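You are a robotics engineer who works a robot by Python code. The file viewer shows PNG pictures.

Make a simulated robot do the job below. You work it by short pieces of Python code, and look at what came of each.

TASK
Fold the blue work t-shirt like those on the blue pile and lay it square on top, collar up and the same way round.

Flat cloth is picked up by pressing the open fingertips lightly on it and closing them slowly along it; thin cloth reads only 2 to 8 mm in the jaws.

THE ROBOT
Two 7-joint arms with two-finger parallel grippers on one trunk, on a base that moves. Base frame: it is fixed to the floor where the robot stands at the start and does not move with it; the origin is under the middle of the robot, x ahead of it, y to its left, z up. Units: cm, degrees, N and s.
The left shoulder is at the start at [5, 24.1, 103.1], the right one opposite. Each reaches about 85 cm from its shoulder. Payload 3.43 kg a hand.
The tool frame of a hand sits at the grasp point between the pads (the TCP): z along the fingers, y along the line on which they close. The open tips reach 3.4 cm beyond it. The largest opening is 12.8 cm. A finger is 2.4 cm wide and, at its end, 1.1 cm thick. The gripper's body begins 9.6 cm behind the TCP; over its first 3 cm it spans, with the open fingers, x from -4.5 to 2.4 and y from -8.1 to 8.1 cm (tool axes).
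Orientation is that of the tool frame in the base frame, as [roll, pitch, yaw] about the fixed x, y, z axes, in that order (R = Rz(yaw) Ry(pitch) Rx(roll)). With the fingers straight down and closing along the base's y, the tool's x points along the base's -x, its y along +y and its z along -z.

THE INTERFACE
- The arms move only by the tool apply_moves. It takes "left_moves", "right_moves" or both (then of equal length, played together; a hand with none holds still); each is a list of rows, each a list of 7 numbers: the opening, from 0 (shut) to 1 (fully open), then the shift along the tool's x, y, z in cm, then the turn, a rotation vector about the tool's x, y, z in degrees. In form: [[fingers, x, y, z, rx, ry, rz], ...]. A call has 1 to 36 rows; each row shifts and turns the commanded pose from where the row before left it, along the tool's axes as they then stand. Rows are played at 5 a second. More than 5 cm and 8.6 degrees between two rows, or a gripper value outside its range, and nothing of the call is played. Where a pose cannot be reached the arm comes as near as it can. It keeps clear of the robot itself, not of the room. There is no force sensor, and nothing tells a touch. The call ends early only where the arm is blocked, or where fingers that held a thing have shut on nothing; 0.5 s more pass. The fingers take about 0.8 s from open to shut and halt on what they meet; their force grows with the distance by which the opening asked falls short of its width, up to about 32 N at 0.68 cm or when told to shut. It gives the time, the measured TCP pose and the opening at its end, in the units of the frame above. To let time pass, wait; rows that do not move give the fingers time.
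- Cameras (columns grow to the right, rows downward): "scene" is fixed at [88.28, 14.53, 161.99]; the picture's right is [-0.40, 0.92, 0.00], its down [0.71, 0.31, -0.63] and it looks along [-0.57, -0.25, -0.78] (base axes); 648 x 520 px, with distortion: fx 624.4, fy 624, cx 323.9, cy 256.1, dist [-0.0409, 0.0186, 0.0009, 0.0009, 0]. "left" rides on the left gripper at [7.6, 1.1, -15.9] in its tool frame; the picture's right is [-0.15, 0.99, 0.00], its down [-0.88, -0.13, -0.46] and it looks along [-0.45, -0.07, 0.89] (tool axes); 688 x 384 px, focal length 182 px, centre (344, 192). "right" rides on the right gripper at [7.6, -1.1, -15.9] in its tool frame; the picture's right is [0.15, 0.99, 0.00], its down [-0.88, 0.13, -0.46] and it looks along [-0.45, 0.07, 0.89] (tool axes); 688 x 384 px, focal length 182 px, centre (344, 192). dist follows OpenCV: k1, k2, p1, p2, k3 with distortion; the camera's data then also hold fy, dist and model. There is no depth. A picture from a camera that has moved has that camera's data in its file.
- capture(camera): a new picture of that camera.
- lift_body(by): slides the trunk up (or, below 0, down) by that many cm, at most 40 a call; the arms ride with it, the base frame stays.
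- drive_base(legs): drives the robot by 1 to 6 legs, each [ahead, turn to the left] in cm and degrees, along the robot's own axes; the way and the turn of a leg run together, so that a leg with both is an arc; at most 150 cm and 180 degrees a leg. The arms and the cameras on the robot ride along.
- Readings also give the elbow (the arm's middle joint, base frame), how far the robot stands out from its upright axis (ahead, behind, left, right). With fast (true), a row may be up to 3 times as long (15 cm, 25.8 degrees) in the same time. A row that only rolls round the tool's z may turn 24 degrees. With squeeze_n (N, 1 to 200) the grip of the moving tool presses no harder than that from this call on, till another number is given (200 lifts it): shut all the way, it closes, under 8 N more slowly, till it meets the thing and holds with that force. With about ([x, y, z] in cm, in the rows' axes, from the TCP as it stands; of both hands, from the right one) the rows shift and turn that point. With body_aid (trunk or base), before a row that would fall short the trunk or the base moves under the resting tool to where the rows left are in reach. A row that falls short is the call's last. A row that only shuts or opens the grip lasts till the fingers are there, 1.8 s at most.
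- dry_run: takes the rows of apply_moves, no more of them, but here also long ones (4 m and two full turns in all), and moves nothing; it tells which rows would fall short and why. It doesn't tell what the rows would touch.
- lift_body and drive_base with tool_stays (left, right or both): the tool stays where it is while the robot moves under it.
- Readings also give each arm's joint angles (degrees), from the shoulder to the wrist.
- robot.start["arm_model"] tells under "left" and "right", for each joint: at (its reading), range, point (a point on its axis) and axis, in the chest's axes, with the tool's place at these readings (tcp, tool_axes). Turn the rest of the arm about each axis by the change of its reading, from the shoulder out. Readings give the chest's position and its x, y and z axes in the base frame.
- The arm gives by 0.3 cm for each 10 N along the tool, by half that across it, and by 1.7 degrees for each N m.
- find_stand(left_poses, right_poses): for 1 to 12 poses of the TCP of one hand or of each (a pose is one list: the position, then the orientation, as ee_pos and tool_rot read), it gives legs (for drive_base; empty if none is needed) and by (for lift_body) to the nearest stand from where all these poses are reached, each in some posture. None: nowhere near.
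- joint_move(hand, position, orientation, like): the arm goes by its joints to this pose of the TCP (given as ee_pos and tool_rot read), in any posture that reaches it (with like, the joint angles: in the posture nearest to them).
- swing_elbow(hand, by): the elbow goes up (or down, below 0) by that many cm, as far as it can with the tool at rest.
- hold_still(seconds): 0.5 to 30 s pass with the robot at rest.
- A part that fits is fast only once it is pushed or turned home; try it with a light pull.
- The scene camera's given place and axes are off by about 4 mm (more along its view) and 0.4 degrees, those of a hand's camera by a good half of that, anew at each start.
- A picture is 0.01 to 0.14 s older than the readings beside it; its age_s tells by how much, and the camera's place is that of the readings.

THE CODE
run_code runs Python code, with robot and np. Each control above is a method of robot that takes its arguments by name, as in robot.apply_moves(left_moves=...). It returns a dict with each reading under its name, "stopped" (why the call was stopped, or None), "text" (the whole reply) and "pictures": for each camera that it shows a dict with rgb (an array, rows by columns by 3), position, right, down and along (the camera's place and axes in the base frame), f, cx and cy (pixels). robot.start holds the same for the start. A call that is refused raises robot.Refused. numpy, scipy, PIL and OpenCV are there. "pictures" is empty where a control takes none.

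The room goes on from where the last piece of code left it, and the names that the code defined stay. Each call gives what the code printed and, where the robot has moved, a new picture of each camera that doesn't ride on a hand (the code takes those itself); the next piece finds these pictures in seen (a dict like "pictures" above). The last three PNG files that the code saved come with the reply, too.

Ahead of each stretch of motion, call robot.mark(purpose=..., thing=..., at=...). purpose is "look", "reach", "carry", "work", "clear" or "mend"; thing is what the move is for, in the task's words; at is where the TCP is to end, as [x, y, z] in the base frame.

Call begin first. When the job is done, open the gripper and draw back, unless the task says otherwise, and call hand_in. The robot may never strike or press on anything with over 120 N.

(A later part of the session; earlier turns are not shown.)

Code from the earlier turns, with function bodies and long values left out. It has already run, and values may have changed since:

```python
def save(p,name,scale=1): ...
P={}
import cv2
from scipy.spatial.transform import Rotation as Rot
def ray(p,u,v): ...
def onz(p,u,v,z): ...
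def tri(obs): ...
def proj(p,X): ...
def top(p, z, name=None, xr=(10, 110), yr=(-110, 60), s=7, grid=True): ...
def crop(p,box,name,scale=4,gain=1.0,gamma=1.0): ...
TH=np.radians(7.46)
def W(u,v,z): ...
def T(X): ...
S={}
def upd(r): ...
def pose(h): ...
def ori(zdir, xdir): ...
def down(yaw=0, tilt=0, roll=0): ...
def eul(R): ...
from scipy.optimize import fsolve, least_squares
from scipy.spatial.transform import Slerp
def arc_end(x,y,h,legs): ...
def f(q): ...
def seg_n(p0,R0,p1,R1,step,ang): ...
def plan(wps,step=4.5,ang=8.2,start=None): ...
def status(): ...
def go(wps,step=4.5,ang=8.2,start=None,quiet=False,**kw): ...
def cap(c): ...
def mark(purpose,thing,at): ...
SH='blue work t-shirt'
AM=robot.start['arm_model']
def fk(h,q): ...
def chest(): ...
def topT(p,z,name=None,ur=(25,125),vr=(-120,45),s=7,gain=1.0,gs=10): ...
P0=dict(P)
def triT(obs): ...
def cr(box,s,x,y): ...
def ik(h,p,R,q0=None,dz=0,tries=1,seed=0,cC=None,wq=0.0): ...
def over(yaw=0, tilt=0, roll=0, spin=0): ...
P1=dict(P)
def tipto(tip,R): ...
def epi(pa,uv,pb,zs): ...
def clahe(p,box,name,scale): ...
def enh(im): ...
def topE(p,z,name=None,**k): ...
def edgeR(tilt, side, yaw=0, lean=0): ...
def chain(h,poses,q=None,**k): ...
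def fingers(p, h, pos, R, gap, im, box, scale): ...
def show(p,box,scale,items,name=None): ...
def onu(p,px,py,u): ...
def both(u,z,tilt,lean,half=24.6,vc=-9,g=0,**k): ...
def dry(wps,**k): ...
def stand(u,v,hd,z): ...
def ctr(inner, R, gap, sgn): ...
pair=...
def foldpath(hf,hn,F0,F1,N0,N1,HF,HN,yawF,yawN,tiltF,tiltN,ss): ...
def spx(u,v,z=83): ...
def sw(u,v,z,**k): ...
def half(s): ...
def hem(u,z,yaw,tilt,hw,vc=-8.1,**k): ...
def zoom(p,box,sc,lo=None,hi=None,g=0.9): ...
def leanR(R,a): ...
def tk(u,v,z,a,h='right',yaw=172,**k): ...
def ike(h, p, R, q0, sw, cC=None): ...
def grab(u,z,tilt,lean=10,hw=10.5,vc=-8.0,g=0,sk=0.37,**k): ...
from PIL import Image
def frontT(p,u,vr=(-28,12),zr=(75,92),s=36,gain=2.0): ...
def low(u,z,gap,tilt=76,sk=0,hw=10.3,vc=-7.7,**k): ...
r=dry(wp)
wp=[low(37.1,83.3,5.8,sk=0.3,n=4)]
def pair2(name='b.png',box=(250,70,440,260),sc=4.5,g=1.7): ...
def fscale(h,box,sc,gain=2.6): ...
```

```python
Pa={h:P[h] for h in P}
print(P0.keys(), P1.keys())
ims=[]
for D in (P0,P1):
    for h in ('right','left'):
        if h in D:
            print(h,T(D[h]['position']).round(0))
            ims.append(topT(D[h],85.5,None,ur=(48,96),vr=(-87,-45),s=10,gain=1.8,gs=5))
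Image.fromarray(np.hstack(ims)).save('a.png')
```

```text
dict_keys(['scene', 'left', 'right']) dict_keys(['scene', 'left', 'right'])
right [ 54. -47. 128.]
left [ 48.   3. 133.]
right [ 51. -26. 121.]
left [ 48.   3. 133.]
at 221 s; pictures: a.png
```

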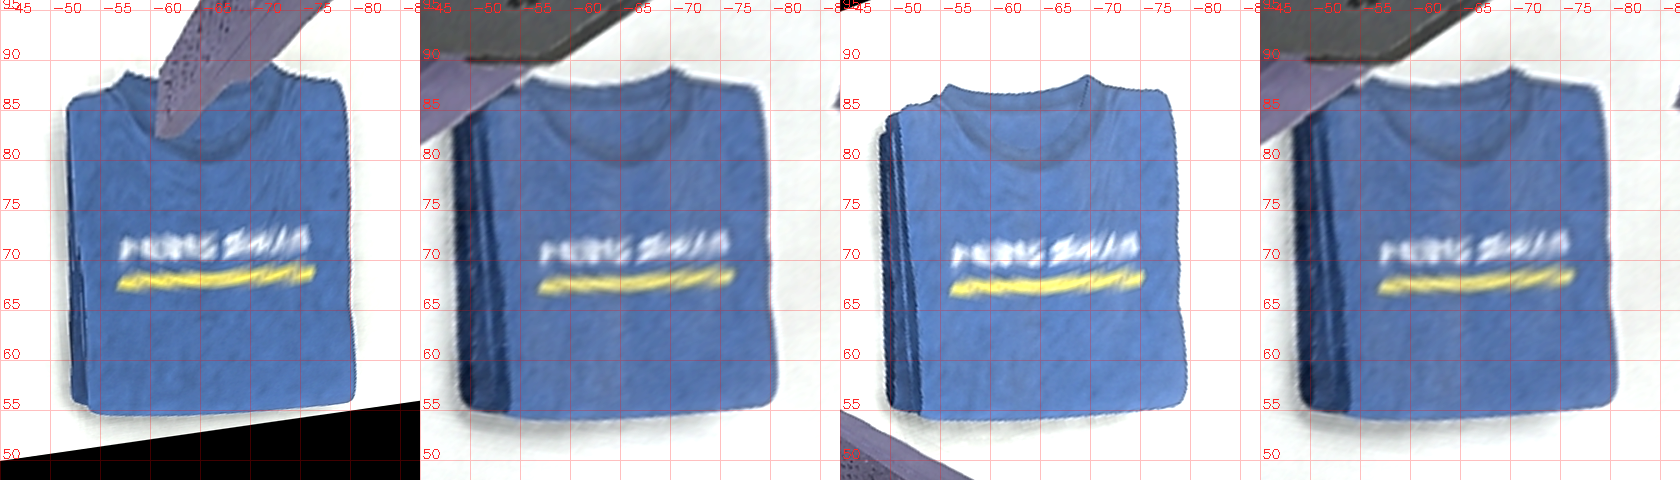

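```python
wp=[low(34.3,83.3,5.0,sk=0.1,n=3),low(34.3,83.3,2.6,sk=0.1,n=2),low(34.3,83.3,1.0,sk=0.1,n=2)]
a=low(34.3,83.3,0.6,sk=0.1,n=4)
for h in('left','right'): a[h]=(a[h][0],a[h][1],0)
wp.append(a)
mark('work',SH,wp[-1]['right'][0])
go(wp)
for c in('left','right'): cap(c)
pair2('a.png')
b=grab(31.4,83.4,76,hw=10.3,vc=-7.7,g=0,sk=0.1,n=4)
mark('work',SH,b['right'][0])
go([b],start={h:(a[h][0],a[h][1]) for h in('left','right')})
for c in('left','right'): cap(c)
pair2('b.png')
topT(cap('scene'),84,'c.png',ur=(22,70),vr=(-32,16),s=20,gain=1.6,gs=5)
```

```text
left T [31.2  3.1 84.5] z [ 0.96 -0.17 -0.24] x [ 0.17  0.99 -0.05] gap 0.68 q [43.6, 43.0, -84.0, 109.2, -32.5, -57.7, 9.4] elb [-3. 34. 98.]
right T [ 31.  -18.5  84.4] z [ 0.95  0.17 -0.24] x [ 0.17 -0.99 -0.04] gap 0.65 q [50.1, 35.0, -91.6, 106.3, -29.7, -63.8, 10.3] elb [ -0. -50.  98.]
t 224.0 chest [-25.   -9.8 115.2] stopped None
left T [28.3  3.2 84.2] z [ 0.96 -0.17 -0.24] x [ 0.17  0.99 -0.05] gap 0.68 q [40.6, 44.7, -84.5, 113.8, -35.3, -60.9, 9.3] elb [-4. 35. 98.]
right T [ 28.1 -18.6  84.2] z [ 0.95  0.17 -0.24] x [ 0.17 -0.99 -0.04] gap 0.65 q [47.4, 36.5, -92.3, 111.1, -32.3, -67.4, 9.7] elb [ -1. -51.  97.]
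t 225.4 chest [-25.   -9.8 115.2] stopped None
at 226 s; pictures: scene, a.png, b.png, c.png
```

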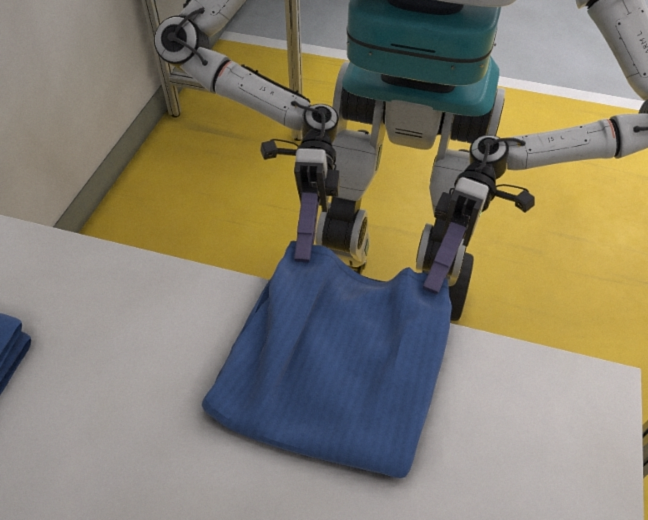

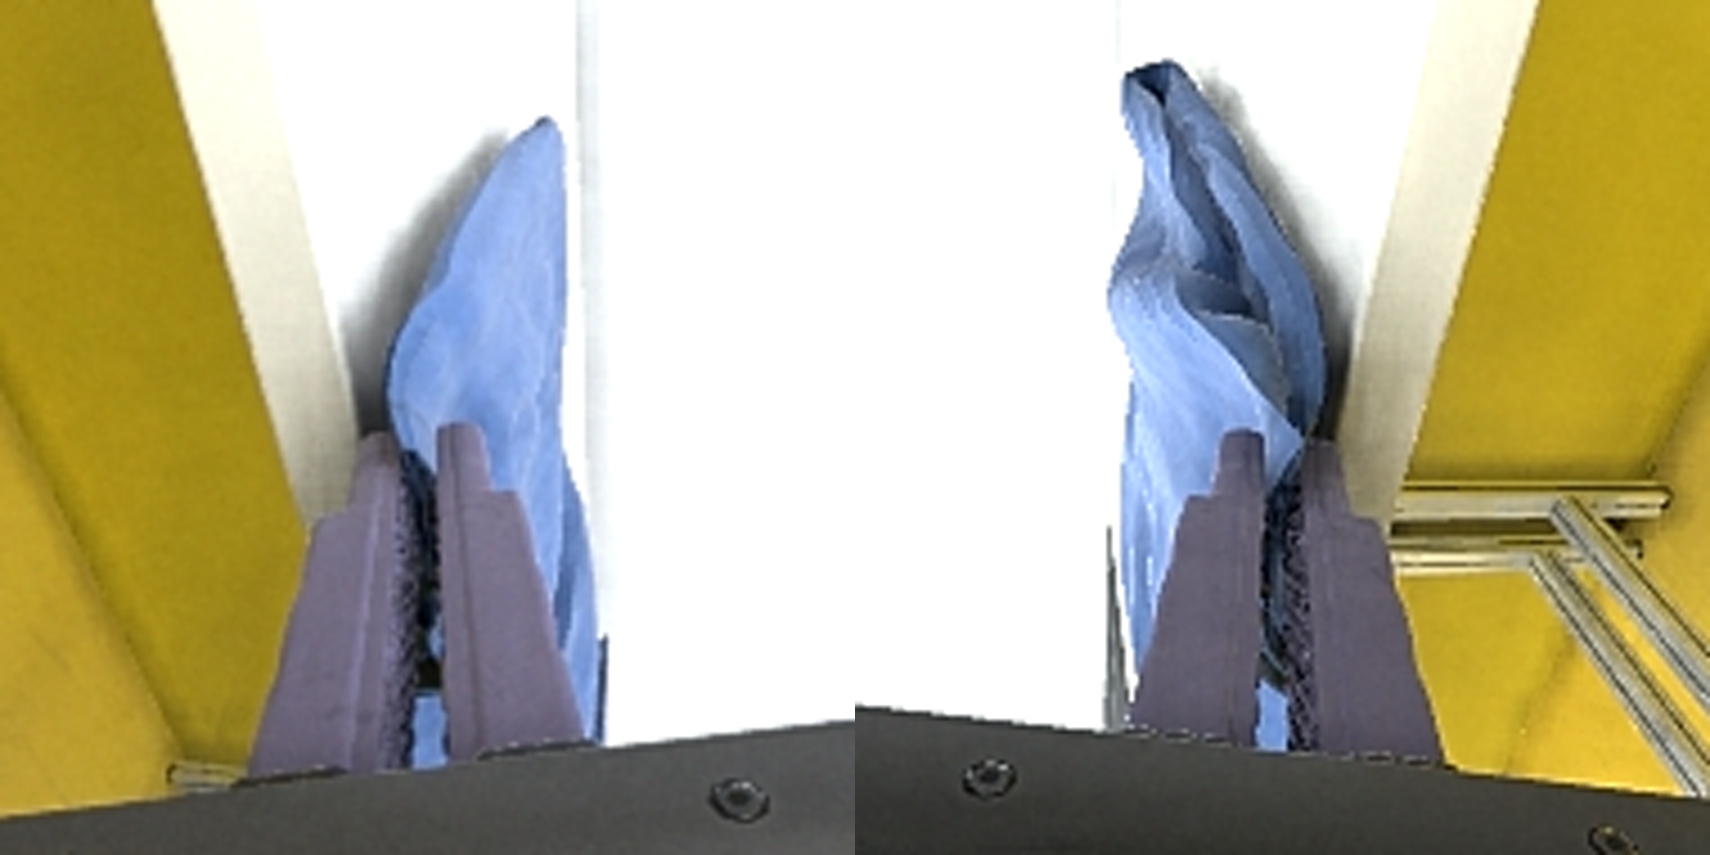

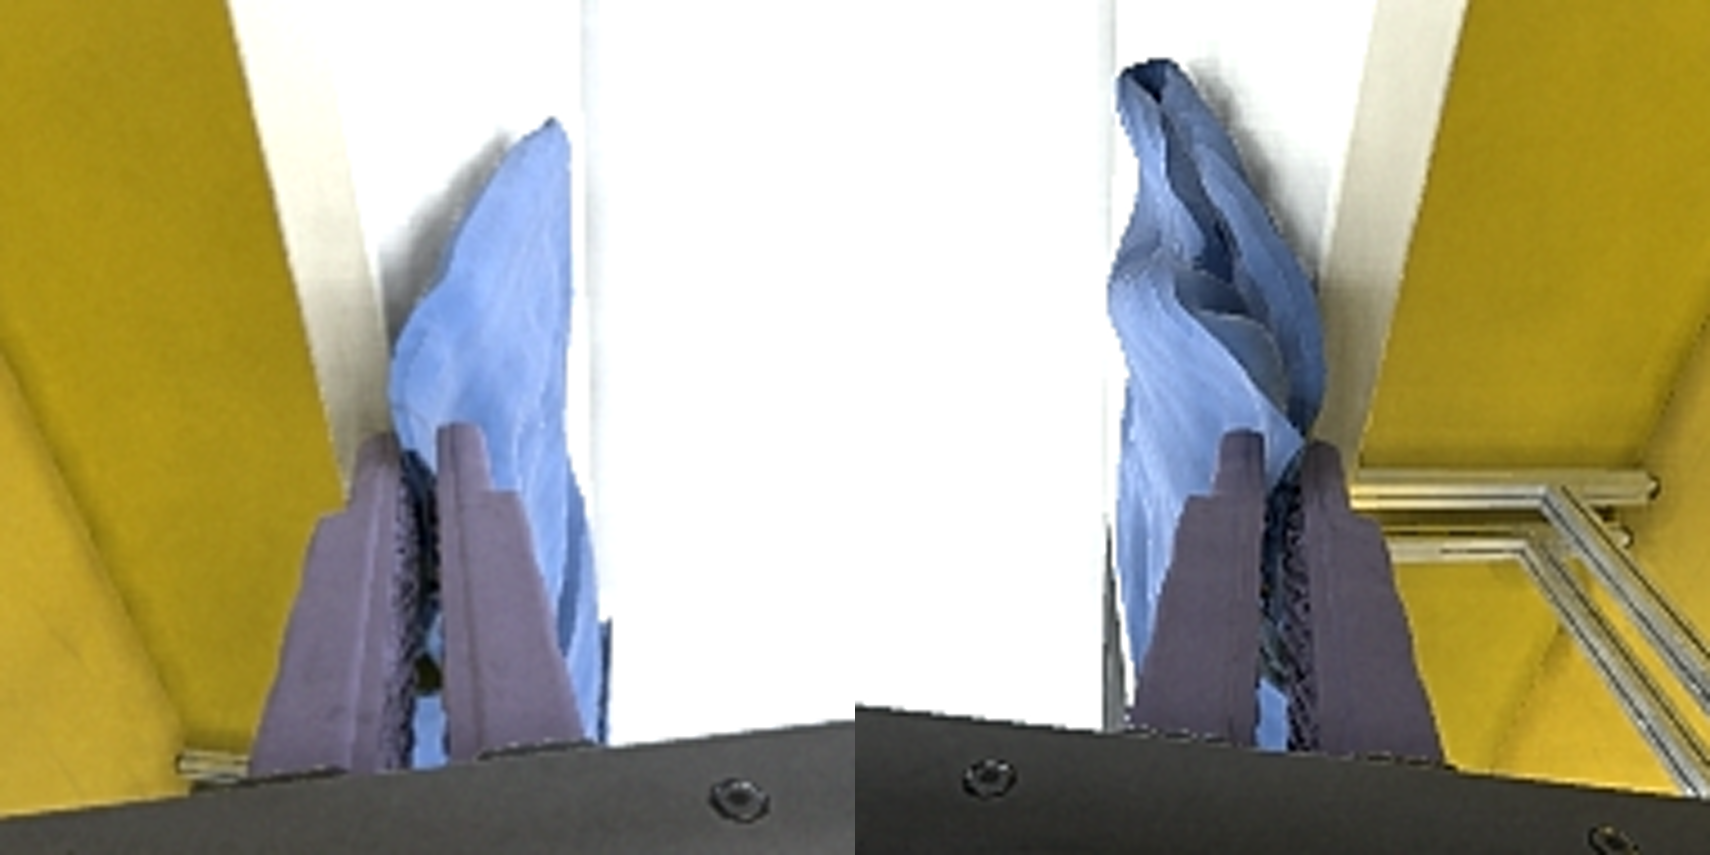

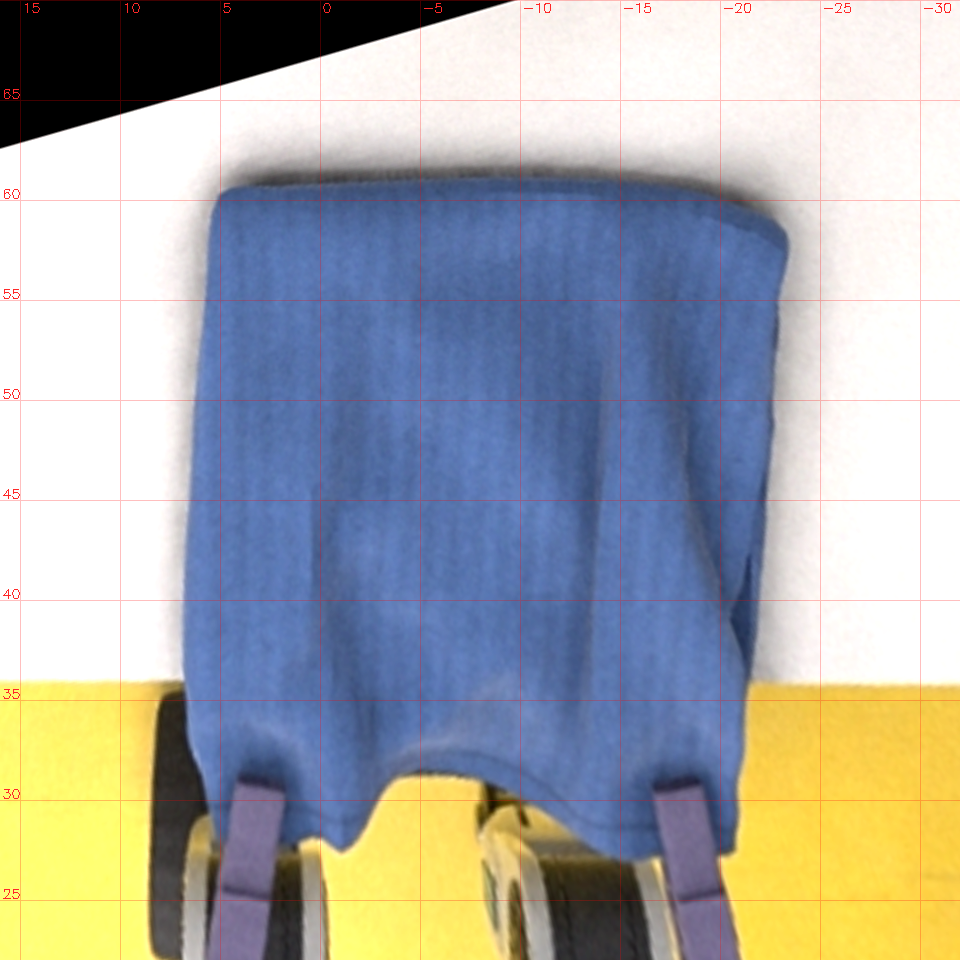

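```python
Pb={h:P[h] for h in P}
# average several frames against the grain
for h in('left','right'):
    fr=[cap(h)['rgb'].astype(float) for i in range(6)]
    P[h]=dict(P[h]); P[h]['rgb']=np.mean(fr,0)
Image.fromarray(np.hstack([fscale('left',(320,135,375,235),12,3.2),fscale('right',(315,135,370,235),12,3.2)])).save('a.png')
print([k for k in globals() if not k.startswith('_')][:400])
```

```text
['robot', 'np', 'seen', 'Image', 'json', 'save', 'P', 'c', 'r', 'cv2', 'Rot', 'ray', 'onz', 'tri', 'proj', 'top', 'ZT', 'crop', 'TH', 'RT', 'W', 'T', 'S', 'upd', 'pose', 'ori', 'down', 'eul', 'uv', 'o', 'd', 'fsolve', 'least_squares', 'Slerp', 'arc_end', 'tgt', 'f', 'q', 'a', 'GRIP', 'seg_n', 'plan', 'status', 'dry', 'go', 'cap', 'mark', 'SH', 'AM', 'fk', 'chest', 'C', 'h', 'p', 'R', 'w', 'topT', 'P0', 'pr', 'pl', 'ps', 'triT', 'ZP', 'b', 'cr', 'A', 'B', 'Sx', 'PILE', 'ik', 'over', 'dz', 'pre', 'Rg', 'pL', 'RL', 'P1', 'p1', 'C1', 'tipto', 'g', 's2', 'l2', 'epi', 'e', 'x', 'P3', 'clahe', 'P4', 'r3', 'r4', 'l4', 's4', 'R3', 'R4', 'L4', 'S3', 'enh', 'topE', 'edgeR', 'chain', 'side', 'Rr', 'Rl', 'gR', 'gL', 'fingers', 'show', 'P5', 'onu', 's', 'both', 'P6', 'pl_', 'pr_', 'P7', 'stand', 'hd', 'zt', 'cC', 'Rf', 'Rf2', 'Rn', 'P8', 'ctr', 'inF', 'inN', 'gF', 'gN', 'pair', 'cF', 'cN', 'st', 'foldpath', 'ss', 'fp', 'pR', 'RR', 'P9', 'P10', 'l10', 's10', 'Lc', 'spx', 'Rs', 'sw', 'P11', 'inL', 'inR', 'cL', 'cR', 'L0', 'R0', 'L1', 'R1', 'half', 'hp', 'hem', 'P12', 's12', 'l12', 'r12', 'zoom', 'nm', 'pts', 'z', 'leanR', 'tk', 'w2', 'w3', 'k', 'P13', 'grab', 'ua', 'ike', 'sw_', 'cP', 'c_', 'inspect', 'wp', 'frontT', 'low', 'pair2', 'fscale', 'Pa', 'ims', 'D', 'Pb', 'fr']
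at 228 s; pictures: a.png
```

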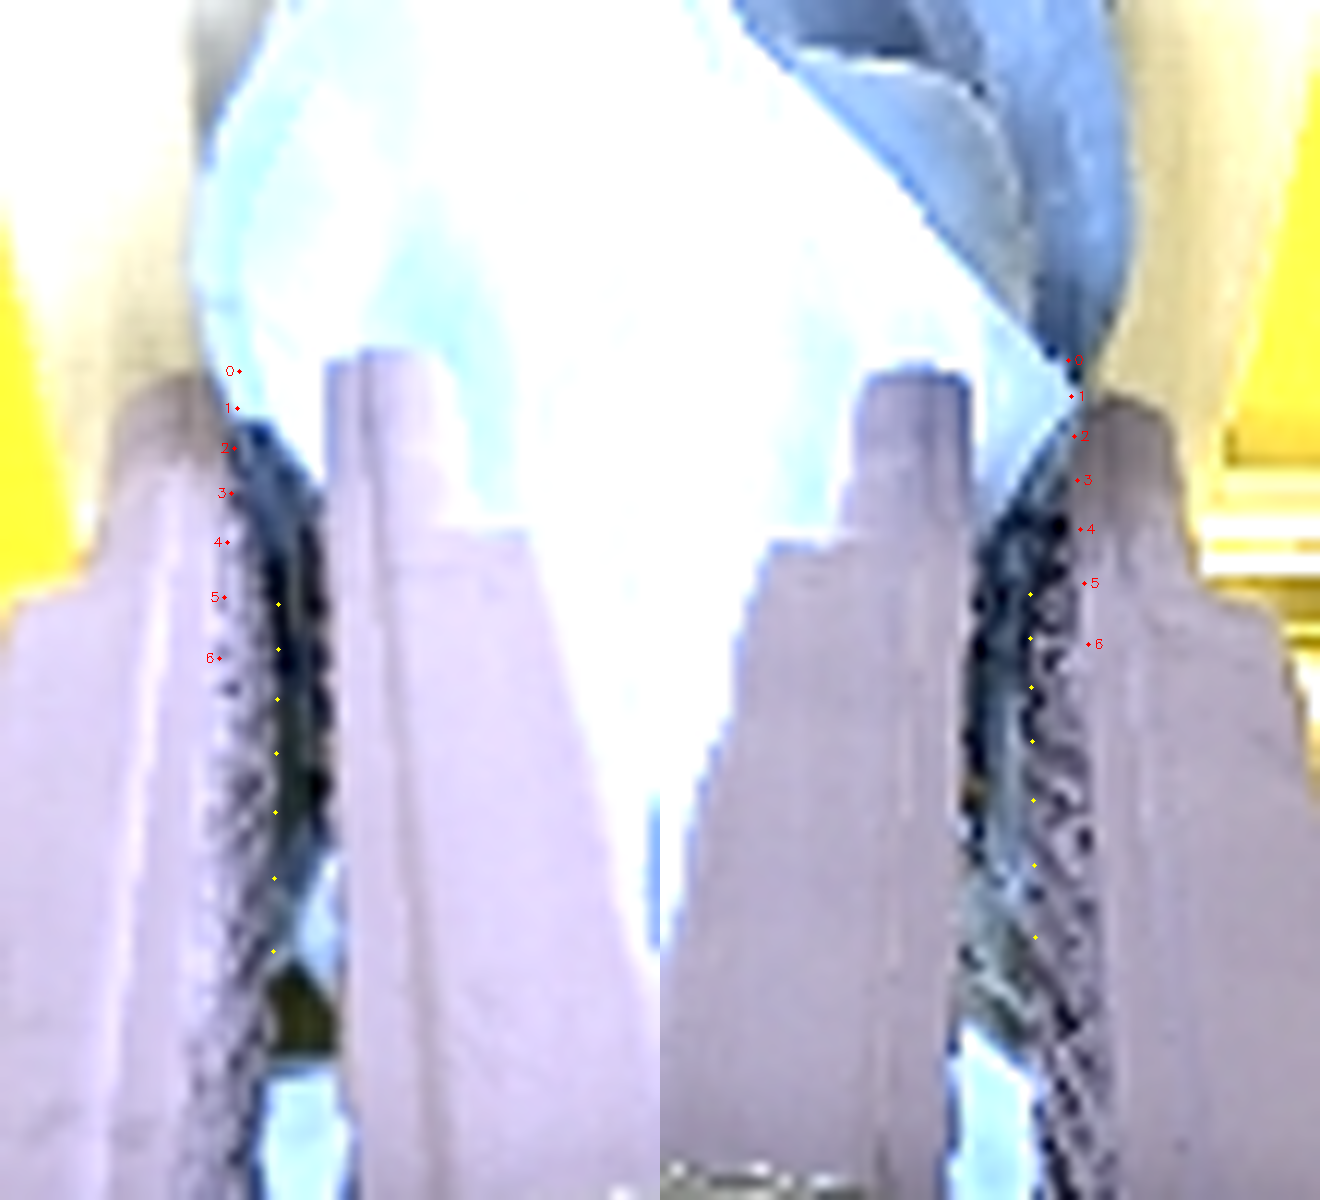

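```python
def G(u,z,tilt,**k):
    k.setdefault('hw',10.3); k.setdefault('vc',-7.7); k.setdefault('sk',0.1)
    return grab(u,z,tilt,**k)
def stw(w): return {h:(w[h][0],w[h][1]) for h in('left','right')}
wp=[G(32.2,89,76,n=2),G(35,96,72,n=3)]
r=dry(wp)
if 'every row' in r['text']:
    mark('carry',SH,wp[-1]['right'][0])
    go(wp,start=stw(b)); last=wp[-1]
    for c in('left','right'): cap(c)
    pair2('b.png',box=(220,70,470,260),sc=3.4,g=1.8)
print(AM['right'])
```

```text
5 5 rows: every row is in reach
left T [32.   3.3 97. ] z [ 0.94 -0.17 -0.31] x [ 0.16  0.98 -0.06] gap 0.68 q [58.5, 47.6, -77.2, 123.5, -2.7, -65.2, -7.5] elb [ -0.  36. 104.]
right T [ 31.7 -18.6  97. ] z [ 0.94  0.17 -0.31] x [ 0.17 -0.98 -0.05] gap 0.65 q [63.2, 38.5, -82.9, 120.5, -3.3, -70.9, -5.3] elb [  2. -52. 104.]
t 230.0 chest [-25.   -9.8 115.2] stopped None
{'at': [-11.71, 146.63, 65.36, 98.14, -25.2, 106.48, -120.05], 'range': [[-66.0, 170.0], [-23.0, 147.0], [-147.0, 147.0], [2.0, 144.0], [-164.0, 164.0], [-115.0, 115.0], [-172.0, 172.0]], 'point': [[5.0, -17.68, 0.0], [5.0, -24.12, 0.0], [6.58, -29.23, 7.61], [11.27, -39.65, 26.16], [16.37, -32.56, 30.63], [26.17, -15.64, 36.45], [26.17, -15.63, 30.95]], 'axis': [[0.0, -1.0, 0.0], [-0.9792, 0.0, 0.2029], [0.1695, -0.55, 0.8178], [-0.8435, 0.3482, 0.409], [0.4806, 0.8293, 0.2851], [-0.8654, 0.5011, 0.001], [-0.0002, 0.0017, -1.0]], 'slides': [False, False, False, False, False, False, False], 'tcp': [26.17, -15.6, 12.85], 'tool_axes': [[-1.0, 0.0003, 0.0002], [0.0003, 1.0, 0.0017], [-0.0002, 0.0017, -1.0]]}
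at 230 s; pictures: scene, b.png
```

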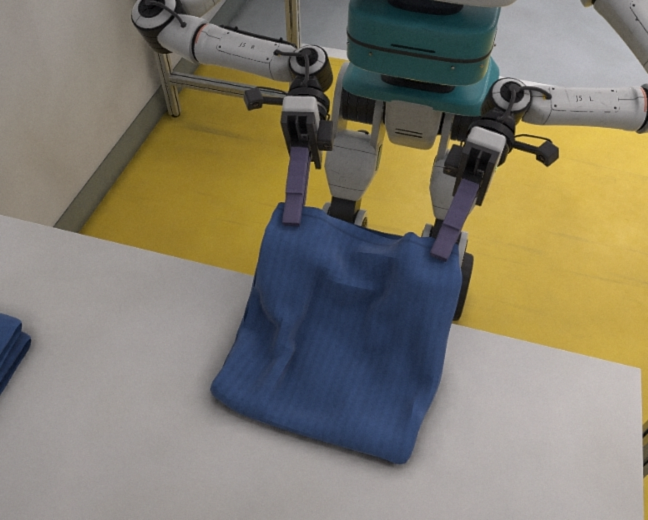

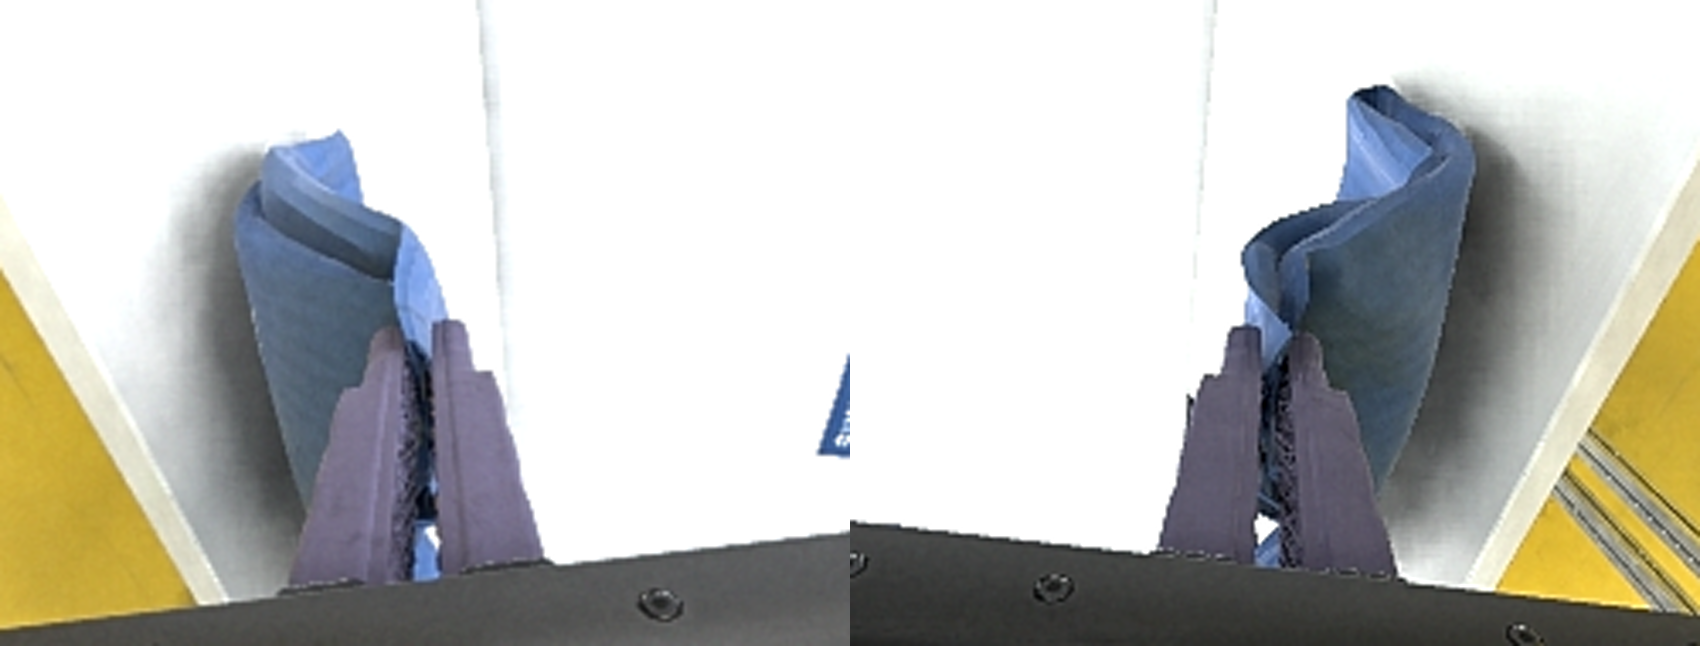

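```python
print({k:v for k,v in S.items() if k not in('pictures','text')})
def worst(h,tip,R,cC):
    c,C=cC; sg=1 if h=='left' else -1
    sh=T(c+C@np.array([5,24.11*sg,0])); wr=T(tip-27*R.apply([0,0,1])); d=np.linalg.norm(wr-sh)
    if d>61: return round(d,1),None
    a=(31.06**2-30.07**2+d*d)/(2*d); rad=np.sqrt(31.06**2-a*a); ax=(wr-sh)/d; ce=sh+a*ax
    return round(d,1),round(ce[1]+sg*rad*np.sqrt(1-ax[1]**2),1)
def grabP(u,z,tilt,vc,lean=10,hw=10.3,yaw=2.7,g=0,**k):
    Rl=edgeR(tilt,1,yaw,-lean); Rr=edgeR(tilt,-1,yaw,lean); y=np.radians(yaw)
    return dict(left=(tipto(W(u-hw*np.sin(y),vc+hw*np.cos(y),z),Rl),Rl,g),right=(tipto(W(u+hw*np.sin(y),vc-hw*np.cos(y),z),Rr),Rr,g),**k)
for (su,sv,hd,zc) in [(18.5,-65,2.7,115),(18.5,-60,0,115),(18.5,-60,0,108)]:
    cC=stand(su,sv,hd,zc); print('stand',su,sv,hd,zc)
    q={h:S[h+'_joint angles'] for h in('left','right')}
    for (u,z,t) in [(66,124,45),(58,116,30),(58,114,15),(70,102,10),(84.5,89,3),(84.5,89,10)]:
        w=grabP(u,z,t,-66); out=[]
        for h in('left','right'):
            p,R,_=w[h]; e=ike(h,p,R,q[h],90,cC); q[h]=e[1]
            out.append((worst(h,p+3.4*R.apply([0,0,1]),R,cC),e[0],e[1]))
        print((u,z,t),out)
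```

```text
{'stopped': None, 't': 230.0, 'left_ee_pos': [31.31, 7.43, 96.96], 'left_tool_rot': [107.9, 3.4, 88.0], 'left_finger_gap': 0.68, 'left_joint angles': [58.5, 47.6, -77.2, 123.5, -2.7, -65.2, -7.5], 'left_elbow': [-4.9, 35.3, 103.9], 'right_ee_pos': [33.88, -14.32, 96.96], 'right_tool_rot': [-107.8, 3.1, -73.0], 'right_finger_gap': 0.65, 'right_joint angles': [63.2, 38.5, -82.9, 120.5, -3.3, -70.9, -5.3], 'right_elbow': [9.2, -51.1, 103.89], 'trunk travel left (down, up)': [-32.3, 7.8], 'robot x, y, heading': [-23.06, -13.03, 6.9], 'stands out': [61.0, 28.0, 52.0, 48.0], 'chest position': [-23.51, -12.96, 115.18], 'chest axes': [[0.9927, 0.1208, -0.0001], [-0.1208, 0.9927, 0.0], [0.0001, 0.0001, 1.0]], 'arm_model': {'left': {'at': [155.32, 11.13, -130.49, 61.76, -27.01, 107.38, -143.52], 'range': [[-66.0, 170.0], [-23.0, 147.0], [-147.0, 147.0], [2.0, 144.0], [-164.0, 164.0], [-115.0, 115.0], [-172.0, 172.0]], 'point': [[5.0, 17.67, 0.0], [5.0, 24.11, 0.0], [8.81, 25.91, 8.29], [19.0, 28.61, 27.36], [26.48, 24.22, 31.95], [42.14, 12.67, 38.08], [42.15, 12.68, 32.58]], 'axis': [[0.0, -1.0, 0.0], [-0.9086, 0.0, 0.4176], [-0.4097, -0.1931, -0.8915], [0.6387, 0.6371, -0.4315], [-0.7677, 0.566, -0.3005], [0.593, 0.8052, 0.0019], [-0.0027, -0.0003, 1.0]], 'slides': [False, False, False, False, False, False, False], 'tcp': [42.2, 12.68, 14.48], 'tool_axes': [[-1.0, -0.0019, -0.0027], [-0.0019, 1.0, 0.0003], [0.0027, 0.0003, -1.0]]}, 'right': {'at': [-11.71, 146.63, 65.36, 98.14, -25.2, 106.48, -120.05], 'range': [[-66.0, 170.0], [-23.0, 147.0], [-147.0, 147.0], [2.0, 144.0], [-164.0, 164.0], [-115.0, 115.0], [-172.0, 172.0]], 'point': [[5.0, -17.68, 0.0], [5.0, -24.12, 0.0], [6.58, -29.23, 7.61], [11.27, -39.65, 26.16], [16.37, -32.56, 30.63], [26.17, -15.64, 36.45],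 [26.17, -15.63, 30.95]], 'axis': [[0.0, -1.0, 0.0], [-0.9792, 0.0, 0.2029], [0.1695, -0.55, 0.8178], [-0.8435, 0.3482, 0.409], [0.4806, 0.8293, 0.2851], [-0.8654, 0.5011, 0.001], [-0.0002, 0.0017, -1.0]], 'slides': [False, False, False, False, False, False, False], 'tcp': [26.17, -15.6, 12.85], 'tool_axes': [[-1.0, 0.0003, 0.0002], [0.0003, 1.0, 0.0017], [-0.0002, 0.0017, -1.0]]}}, "right joints allow a turn about the tool's z of": [200.0, -220.0], "left joints allow a turn about the tool's z of": [220.0, -220.0], 'cut short': 'leg 1'}
stand 18.5 -65 2.7 115
(66, 124, 45) [((np.float64(38.5), np.float64(-23.8)), 0.0, [140.0, 35.0, -90.0, 109.0, 97.0, -82.0, -15.0]), ((np.float64(36.9), np.float64(-109.1)), 0.0, [140.0, 46.0, -90.0, 113.0, 98.0, -83.0, -23.0])]
(58, 116, 30) [((np.float64(34.2), np.float64(-22.5)), 0.0, [139.0, 38.0, -90.0, 120.0, 110.0, -83.0, -8.0]), ((np.float64(32.6), np.float64(-110.2)), 0.0, [139.0, 49.0, -90.0, 123.0, 111.0, -85.0, -15.0])]
(58, 114, 15) [((np.float64(38.9), np.float64(-23.6)), 0.0, [132.0, 35.0, -90.0, 109.0, 118.0, -88.0, -15.0]), ((np.float64(37.5), np.float64(-108.5)), 0.0, [132.0, 45.0, -90.0, 112.0, 119.0, -91.0, -21.0])]
(70, 102, 10) [((np.float64(45.6), np.float64(-26.3)), 0.0, [108.0, 29.0, -90.0, 91.0, 101.0, -85.0, -27.0]), ((np.float64(44.2), np.float64(-105.7)), 0.0, [107.0, 39.0, -90.0, 95.0, 102.0, -86.0, -34.0])]
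(84.5, 89, 3) [((np.float64(60.9), np.float64(-43.6)), 0.0, [91.0, -4.0, -90.0, 17.0, 99.0, -84.0, -70.0]), ((np.float64(59.7), np.float64(-91.4)), 0.0, [91.0, 11.0, -90.0, 32.0, 98.0, -84.0, -69.0])]
(84.5, 89, 10) [((np.float64(57.8), np.float64(-36.3)), 0.0, [90.0, 9.0, -90.0, 46.0, 92.0, -76.0, -55.0]), ((np.float64(56.5), np.float64(-96.5)), 0.0, [90.0, 21.0, -90.0, 52.0, 93.0, -76.0, -59.0])]
stand 18.5 -60 0 115
(66, 124, 45) [((np.float64(39.5), np.float64(-22.9)), 0.0, [140.0, 28.0, -90.0, 107.0, 97.0, -83.0, -10.0]), ((np.float64(37.1), np.float64(-107.2)), 0.0, [139.0, 52.0, -90.0, 113.0, 99.0, -82.0, -31.0])]
(58, 116, 30) [((np.float64(35.3), np.float64(-21.8)), 0.0, [140.0, 31.0, -90.0, 117.0, 110.0, -83.0, -1.0]), ((np.float64(32.6), np.float64(-108.5)), 0.0, [138.0, 56.0, -90.0, 123.0, 111.0, -86.0, -24.0])]
(58, 114, 15) [((np.float64(39.7), np.float64(-22.5)), 0.0, [133.0, 29.0, -90.0, 107.0, 118.0, -87.0, -9.0]), ((np.float64(37.7), np.float64(-106.6)), 0.0, [131.0, 50.0, -90.0, 111.0, 118.0, -93.0, -28.0])]
(70, 102, 10) [((np.float64(45.9), np.float64(-24.8)), 0.0, [108.0, 25.0, -90.0, 90.0, 101.0, -84.0, -22.0]), ((np.float64(44.7), np.float64(-103.4)), 0.0, [107.0, 42.0, -90.0, 94.0, 102.0, -87.0, -41.0])]
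(84.5, 89, 3) [((np.float64(60.8), np.float64(-40.7)), 0.0, [91.0, -5.0, -90.0, 19.0, 98.0, -83.0, -64.0]), ((np.float64(60.4), np.float64(-87.3)), 0.0, [91.0, 9.0, -90.0, 25.0, 99.0, -85.0, -77.0])]
(84.5, 89, 10) [((np.float64(57.8), np.float64(-34.1)), 0.0, [90.0, 7.0, -90.0, 46.0, 91.0, -76.0, -50.0]), ((np.float64(57.2), np.float64(-93.4)), 0.0, [90.0, 21.0, -90.0, 49.0, 95.0, -77.0, -66.0])]
stand 18.5 -60 0 108
(66, 124, 45) [((np.float64(44.7), np.float64(-24.7)), 0.0, [147.0, 25.0, -90.0, 94.0, 103.0, -86.0, -19.0]), ((np.float64(42.6), np.float64(-104.8)), 0.0, [145.0, 46.0, -90.0, 99.0, 105.0, -86.0, -38.0])]
(58, 116, 30) [((np.float64(40.4), np.float64(-23.0)), 0.0, [147.0, 28.0, -90.0, 105.0, 117.0, -87.0, -10.0]), ((np.float64(38.1), np.float64(-106.7)), 0.0, [145.0, 50.0, -90.0, 110.0, 117.0, -92.0, -29.0])]
(58, 114, 15) [((np.float64(44.4), np.float64(-24.2)), 0.0, [140.0, 26.0, -90.0, 94.0, 125.0, -93.0, -15.0]), ((np.float64(42.6), np.float64(-104.5)), 0.0, [138.0, 45.0, -90.0, 99.0, 124.0, -100.0, -32.0])]
(70, 102, 10) [((np.float64(48.4), np.float64(-26.0)), 0.0, [116.0, 22.0, -90.0, 83.0, 108.0, -89.0, -25.0]), ((np.float64(47.2), np.float64(-102.0)), 0.0, [115.0, 39.0, -90.0, 86.0, 109.0, -93.0, -43.0])]
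(84.5, 89, 3) [((np.float64(61.3), None), 0.1, [97.0, -11.0, -89.0, 8.0, 100.0, -90.0, -69.0]), ((np.float64(60.9), np.float64(-85.4)), 0.0, [97.0, 6.0, -90.0, 18.0, 101.0, -92.0, -80.0])]
(84.5, 89, 10) [((np.float64(58.2), np.float64(-34.7)), 0.0, [97.0, 6.0, -90.0, 43.0, 96.0, -82.0, -51.0]), ((np.float64(57.6), np.float64(-92.8)), 0.0, [97.0, 20.0, -90.0, 47.0, 98.0, -83.0, -67.0])]
at 230 s; pictures: none, as the robot has not moved
```

```python
wp=[G(42,104.5,62,n=4),G(48,112,50,n=4),G(49,117,42,n=3),G(47,122,35,n=3)]
r=dry(wp)
if 'every row' in r['text']:
    mark('carry',SH,wp[-1]['right'][0])
    go(wp,start=stw(last)); last=wp[-1]
    for c in('left','right'): cap(c)
    pair2('b.png',box=(170,20,520,280),sc=2.5,g=1.6)
    print(S['stands out'])
    crop(cap('scene'),(130,80,560,500),'c.png',2.4,1.6)
```

```text
14 14 rows: every row is in reach
left T [ 45.2   3.3 124.7] z [ 0.57 -0.17 -0.81] x [ 0.1   0.99 -0.14] gap 0.65 q [111.2, 8.9, -62.6, 34.5, 70.5, -88.6, -67.7] elb [  9.  17. 127.]
right T [ 45.1 -18.6 124.7] z [ 0.56  0.17 -0.81] x [ 0.1  -0.99 -0.14] gap 0.65 q [113.3, -0.7, -62.3, 24.1, 69.6, -86.7, -68.7] elb [  8. -32. 128.]
t 233.5 chest [-25.   -9.8 115.2] stopped None
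[74.0, 28.0, 34.0, 30.0]
at 234 s; pictures: scene, b.png, c.png
```

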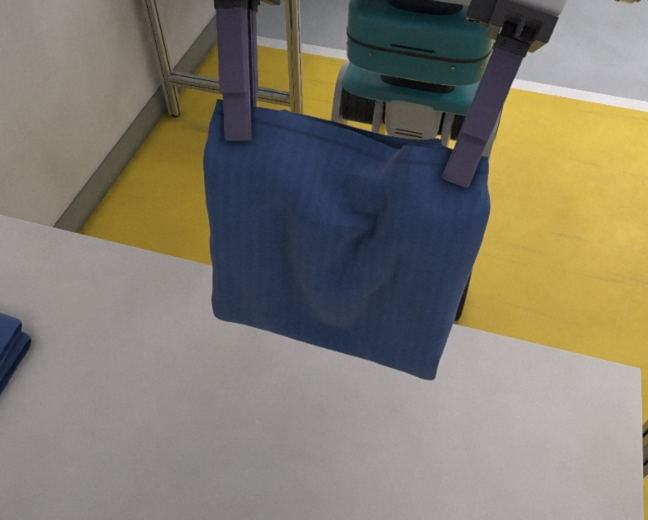

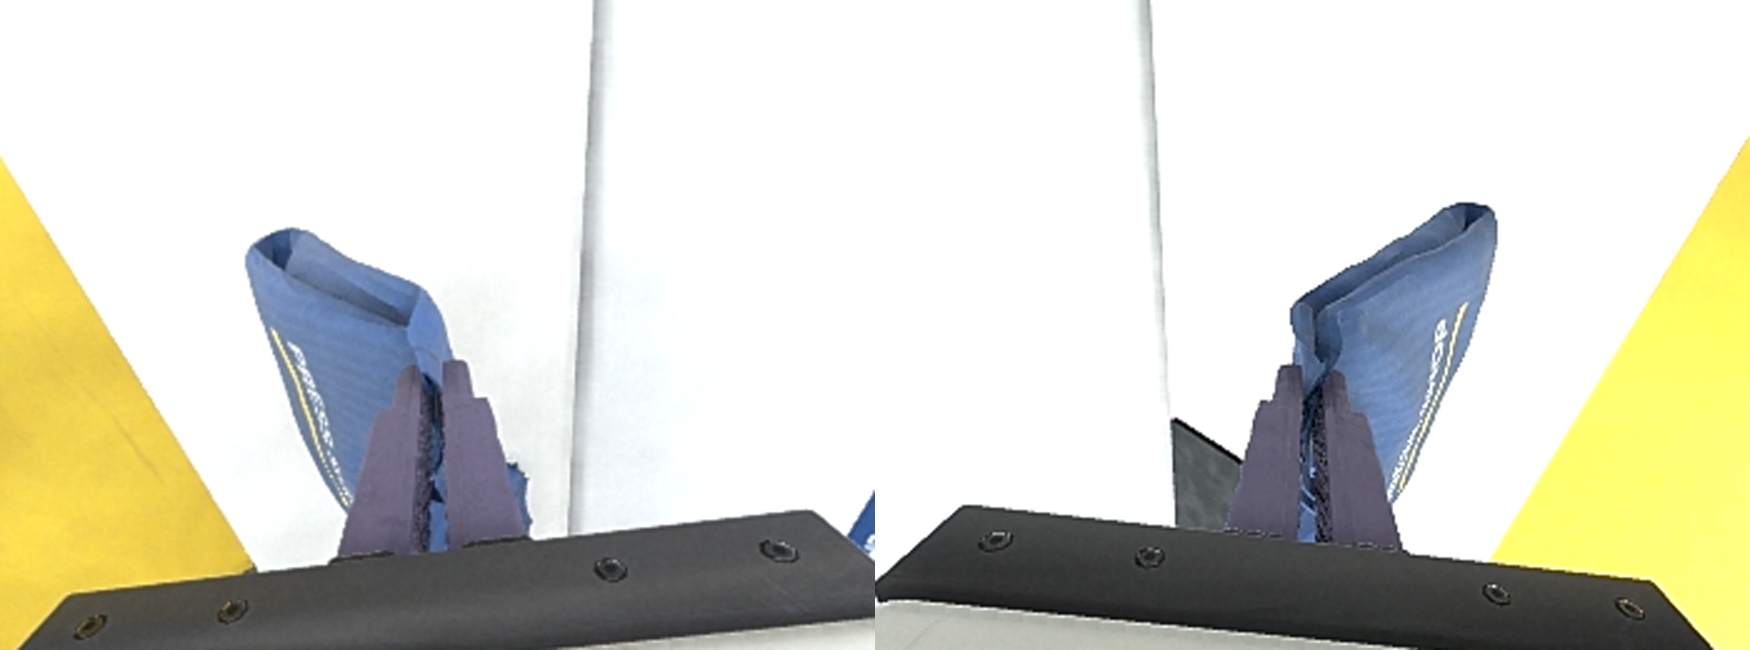

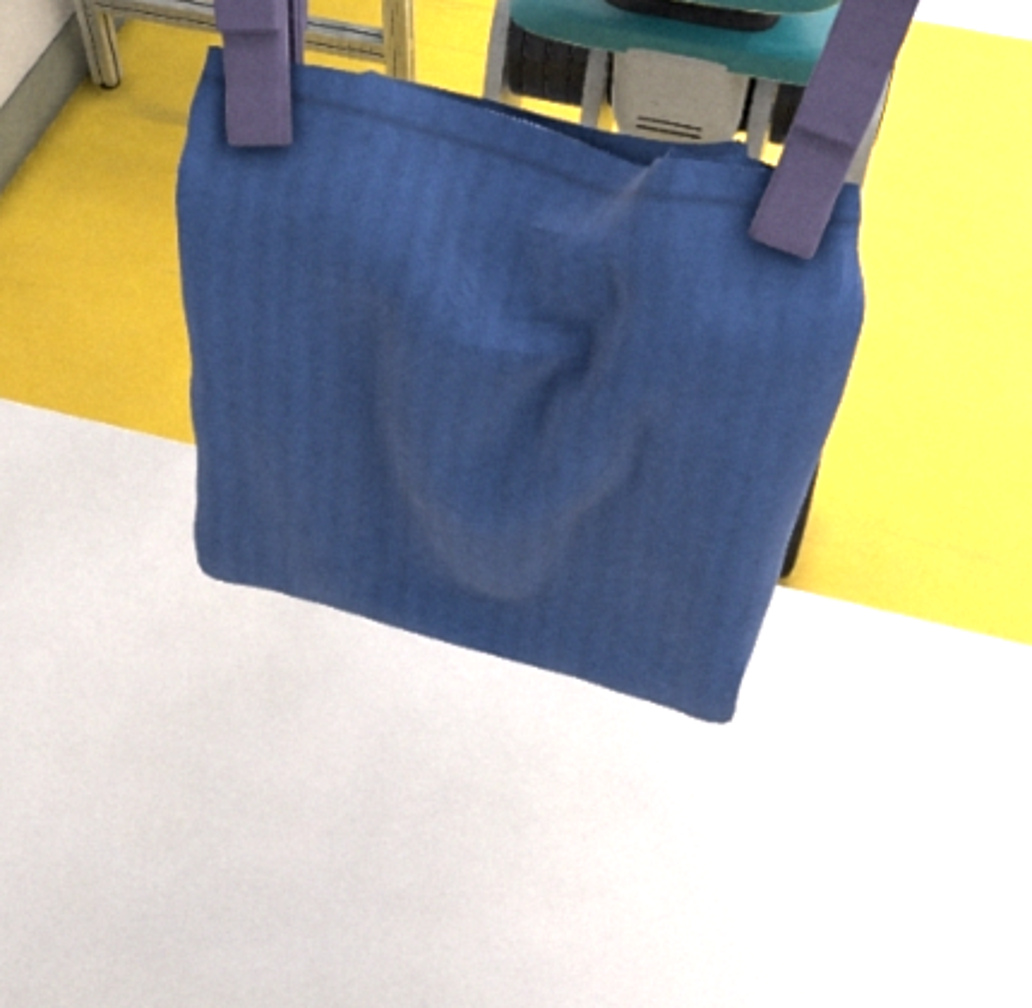

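```python
Ph={h:P[h] for h in P}
import inspect
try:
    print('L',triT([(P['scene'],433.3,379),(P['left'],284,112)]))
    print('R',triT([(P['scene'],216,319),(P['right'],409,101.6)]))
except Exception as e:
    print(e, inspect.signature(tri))
im=frontT(P['scene'],50,vr=(-28,12),zr=(86,128),s=20,gain=1.6); Image.fromarray(im).save('a.png')
# route and sweep of the elbows
def sweep(u0,v0,h0,legs,pts):
    x,y,h=u0,v0,np.radians(h0); out=[]
    for a,t in legs:
        for i in range(20):
            x,y,h=arc_end(x,y,h,[(a/20,t/20)])
            out.append([y+px*np.sin(h)+py*np.cos(h) for px,py in pts])
    return (round(x,1),round(y,1),round(np.degrees(h),1)),np.min(out,0).round(1)
print(T([S['robot x, y, heading'][0],S['robot x, y, heading'][1],0]),S['robot x, y, heading'][2]-np.degrees(TH))
```

```text
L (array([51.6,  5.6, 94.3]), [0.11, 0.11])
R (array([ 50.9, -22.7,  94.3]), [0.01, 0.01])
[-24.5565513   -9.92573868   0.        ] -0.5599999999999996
at 234 s; pictures: a.png
```

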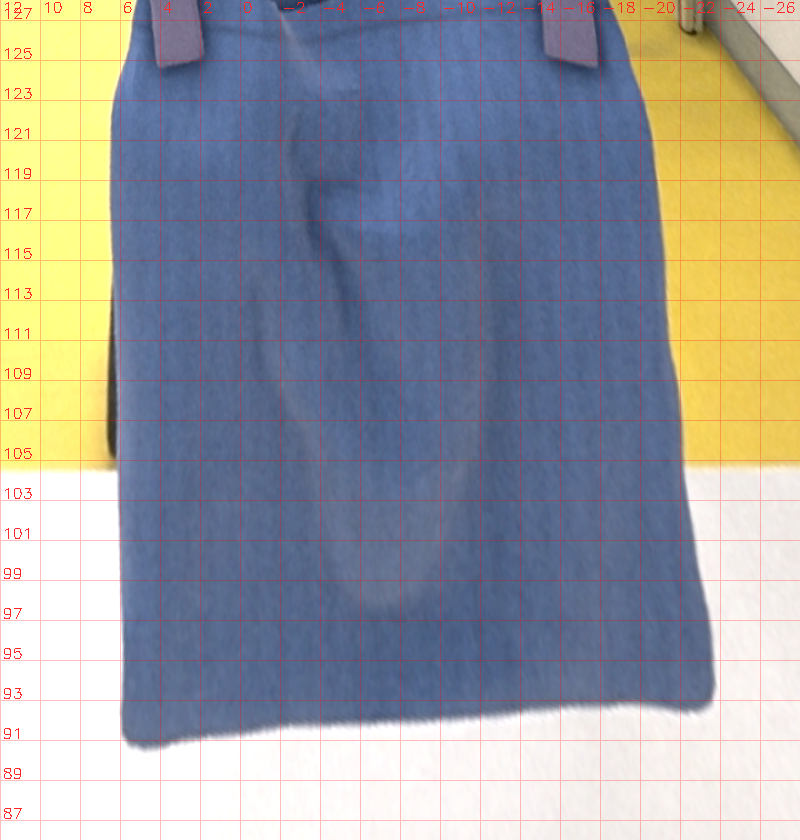

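```python
sc=P['scene']
for nm,px in dict(box_low=(415,77),box_seam=(418,58),hip=(430,106),block=(410,136)).items():
    print(nm,[(ua-(-24.6),onu(sc,px[0],px[1],ua).tolist()) for ua in(-9.6,-14,-18)])
u0,v0,h0=-24.56,-9.93,-0.56
UT,VT,HT=19.5,-57.5,-1.5
def f(x):
    e=arc_end(u0,v0,np.radians(h0),[(10,x[0]),(x[1],HT-h0-x[0])]); return [e[0]-UT,e[1]-VT]
x=fsolve(f,[-90,60]); legs=[[10,float(x[0])],[float(x[1]),float(HT-h0-x[0])]]; print(legs)
print(sweep(u0,v0,h0,legs,[(12,-49),(22,-47),(36,-24),(25,-35),(-28,-25)]))
# carry pose = pose over the pile's near edge, carried back to the present stand
def back(w):
    Rz=Rot.from_euler('z',h0-HT,degrees=True); o1=W(UT,VT,0); o0=W(u0,v0,0); out=dict(w)
    for h in('left','right'):
        p,R,g=w[h]; out[h]=(o0+Rz.apply(p-o1),Rz*R,g)
    return out
carry=back(grabP(52,120.5,22,-65.9,yaw=3,step=3.0))
print([T(carry[h][0]).round(1) for h in('left','right')])
r=dry([carry])
```

```text
box_low [(15.000000000000002, [-9.6, -8.2, 93.1]), (10.600000000000001, [-14.0, -8.7, 90.1]), (6.600000000000001, [-18.0, -9.1, 87.3])]
box_seam [(15.000000000000002, [-9.6, -8.1, 97.2]), (10.600000000000001, [-14.0, -8.6, 94.3]), (6.600000000000001, [-18.0, -9.0, 91.7])]
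hip [(15.000000000000002, [-9.6, -4.6, 87.3]), (10.600000000000001, [-14.0, -5.0, 83.9]), (6.600000000000001, [-18.0, -5.3, 80.9])]
block [(15.000000000000002, [-9.6, -7.6, 79.1]), (10.600000000000001, [-14.0, -8.1, 75.4]), (6.600000000000001, [-18.0, -8.5, 72.1])]
[[10, -92.45717184563581], [62.305446165004334, 91.51717184563581]]
((np.float64(19.5), np.float64(-57.5), np.float64(-1.5)), array([-107.3, -107.3,  -91.1,  -96.6,  -81.8]))
[array([  6.1,  -7. , 123.6]), array([  7.6, -28.7, 123.6])]
14 14 rows: every row is in reach
at 235 s; pictures: scene
```

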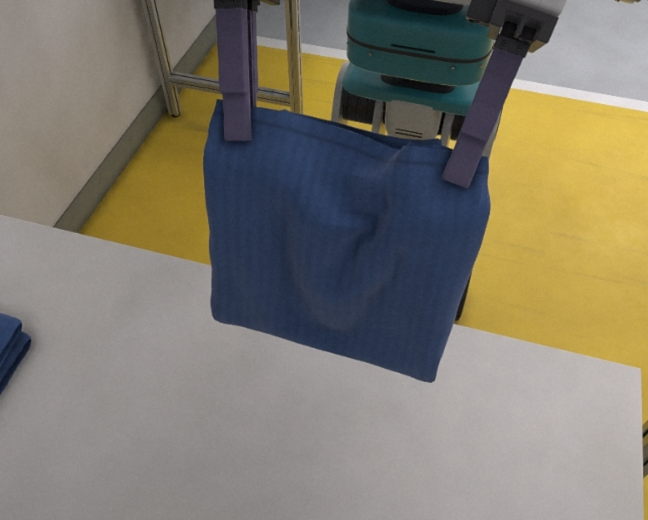

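```python
def blend(a,b,s,**k):
    out={}
    for h in('left','right'):
        R=Slerp([0,1],Rot.concatenate([a[h][1],b[h][1]]))(s)
        out[h]=(a[h][0]*(1-s)+b[h][0]*s,R,a[h][2]*(1-s)+b[h][2]*s)
    out.update(k); return out
def eased(a,b,n): return [blend(a,b,0.5-0.5*np.cos(np.pi*(i+1)/n),n=1) for i in range(n)]
mark('carry',SH,W(52,-76,123))
go(eased(last,carry,15),start=stw(last)); last=carry
print(S['stands out'])
if S['stands out'][3]<=55.5 and min(S['left_finger_gap'],S['right_finger_gap'])>0.55:
    r=upd(robot.drive_base(legs=legs)); print(r['stopped']); status()
    print(S['stands out'],T([*S['robot x, y, heading'][:2],0]),S['robot x, y, heading'][2]-np.degrees(TH))
for c in('left','right'): cap(c)
Image.fromarray(P['left']['rgb']).resize((1376,768),Image.LANCZOS).save('l.png')
Image.fromarray(P['right']['rgb']).resize((1376,768),Image.LANCZOS).save('r.png')
```

```text
left T [  6.1  -6.9 123.6] z [ 0.38 -0.15 -0.91] x [ 0.    0.99 -0.16] gap 0.65 q [131.1, 23.1, -68.6, 109.0, 116.4, -101.6, 7.8] elb [  2.  25. 135.]
right T [  7.7 -28.8 123.7] z [ 0.35  0.2  -0.91] x [ 0.13 -0.98 -0.16] gap 0.65 q [126.0, 52.6, -64.6, 115.6, 120.8, -107.1, -20.6] elb [ -5. -58. 128.]
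t 238.3 chest [-25.   -9.8 115.2] stopped None
[36.0, 28.0, 41.0, 55.0]
None
left T [ 48.9 -53.1 123.6] z [ 0.38 -0.16 -0.91] x [ 0.02  0.99 -0.16] gap 0.65 q [131.1, 23.0, -68.6, 109.0, 116.3, -101.7, 8.2] elb [ 45. -22. 135.]
right T [ 49.9 -75.  123.7] z [ 0.36  0.19 -0.91] x [ 0.11 -0.98 -0.16] gap 0.65 q [125.8, 52.6, -64.4, 115.7, 120.7, -107.1, -20.8] elb [  37. -104.  128.]
t 246.8 chest [ 17.6 -55.3 115.2] stopped None
[36.0, 28.0, 41.0, 54.0] [ 17.35582654 -55.69479137   0.        ] -1.6600000000000001
at 247 s; pictures: scene, l.png, r.png
```

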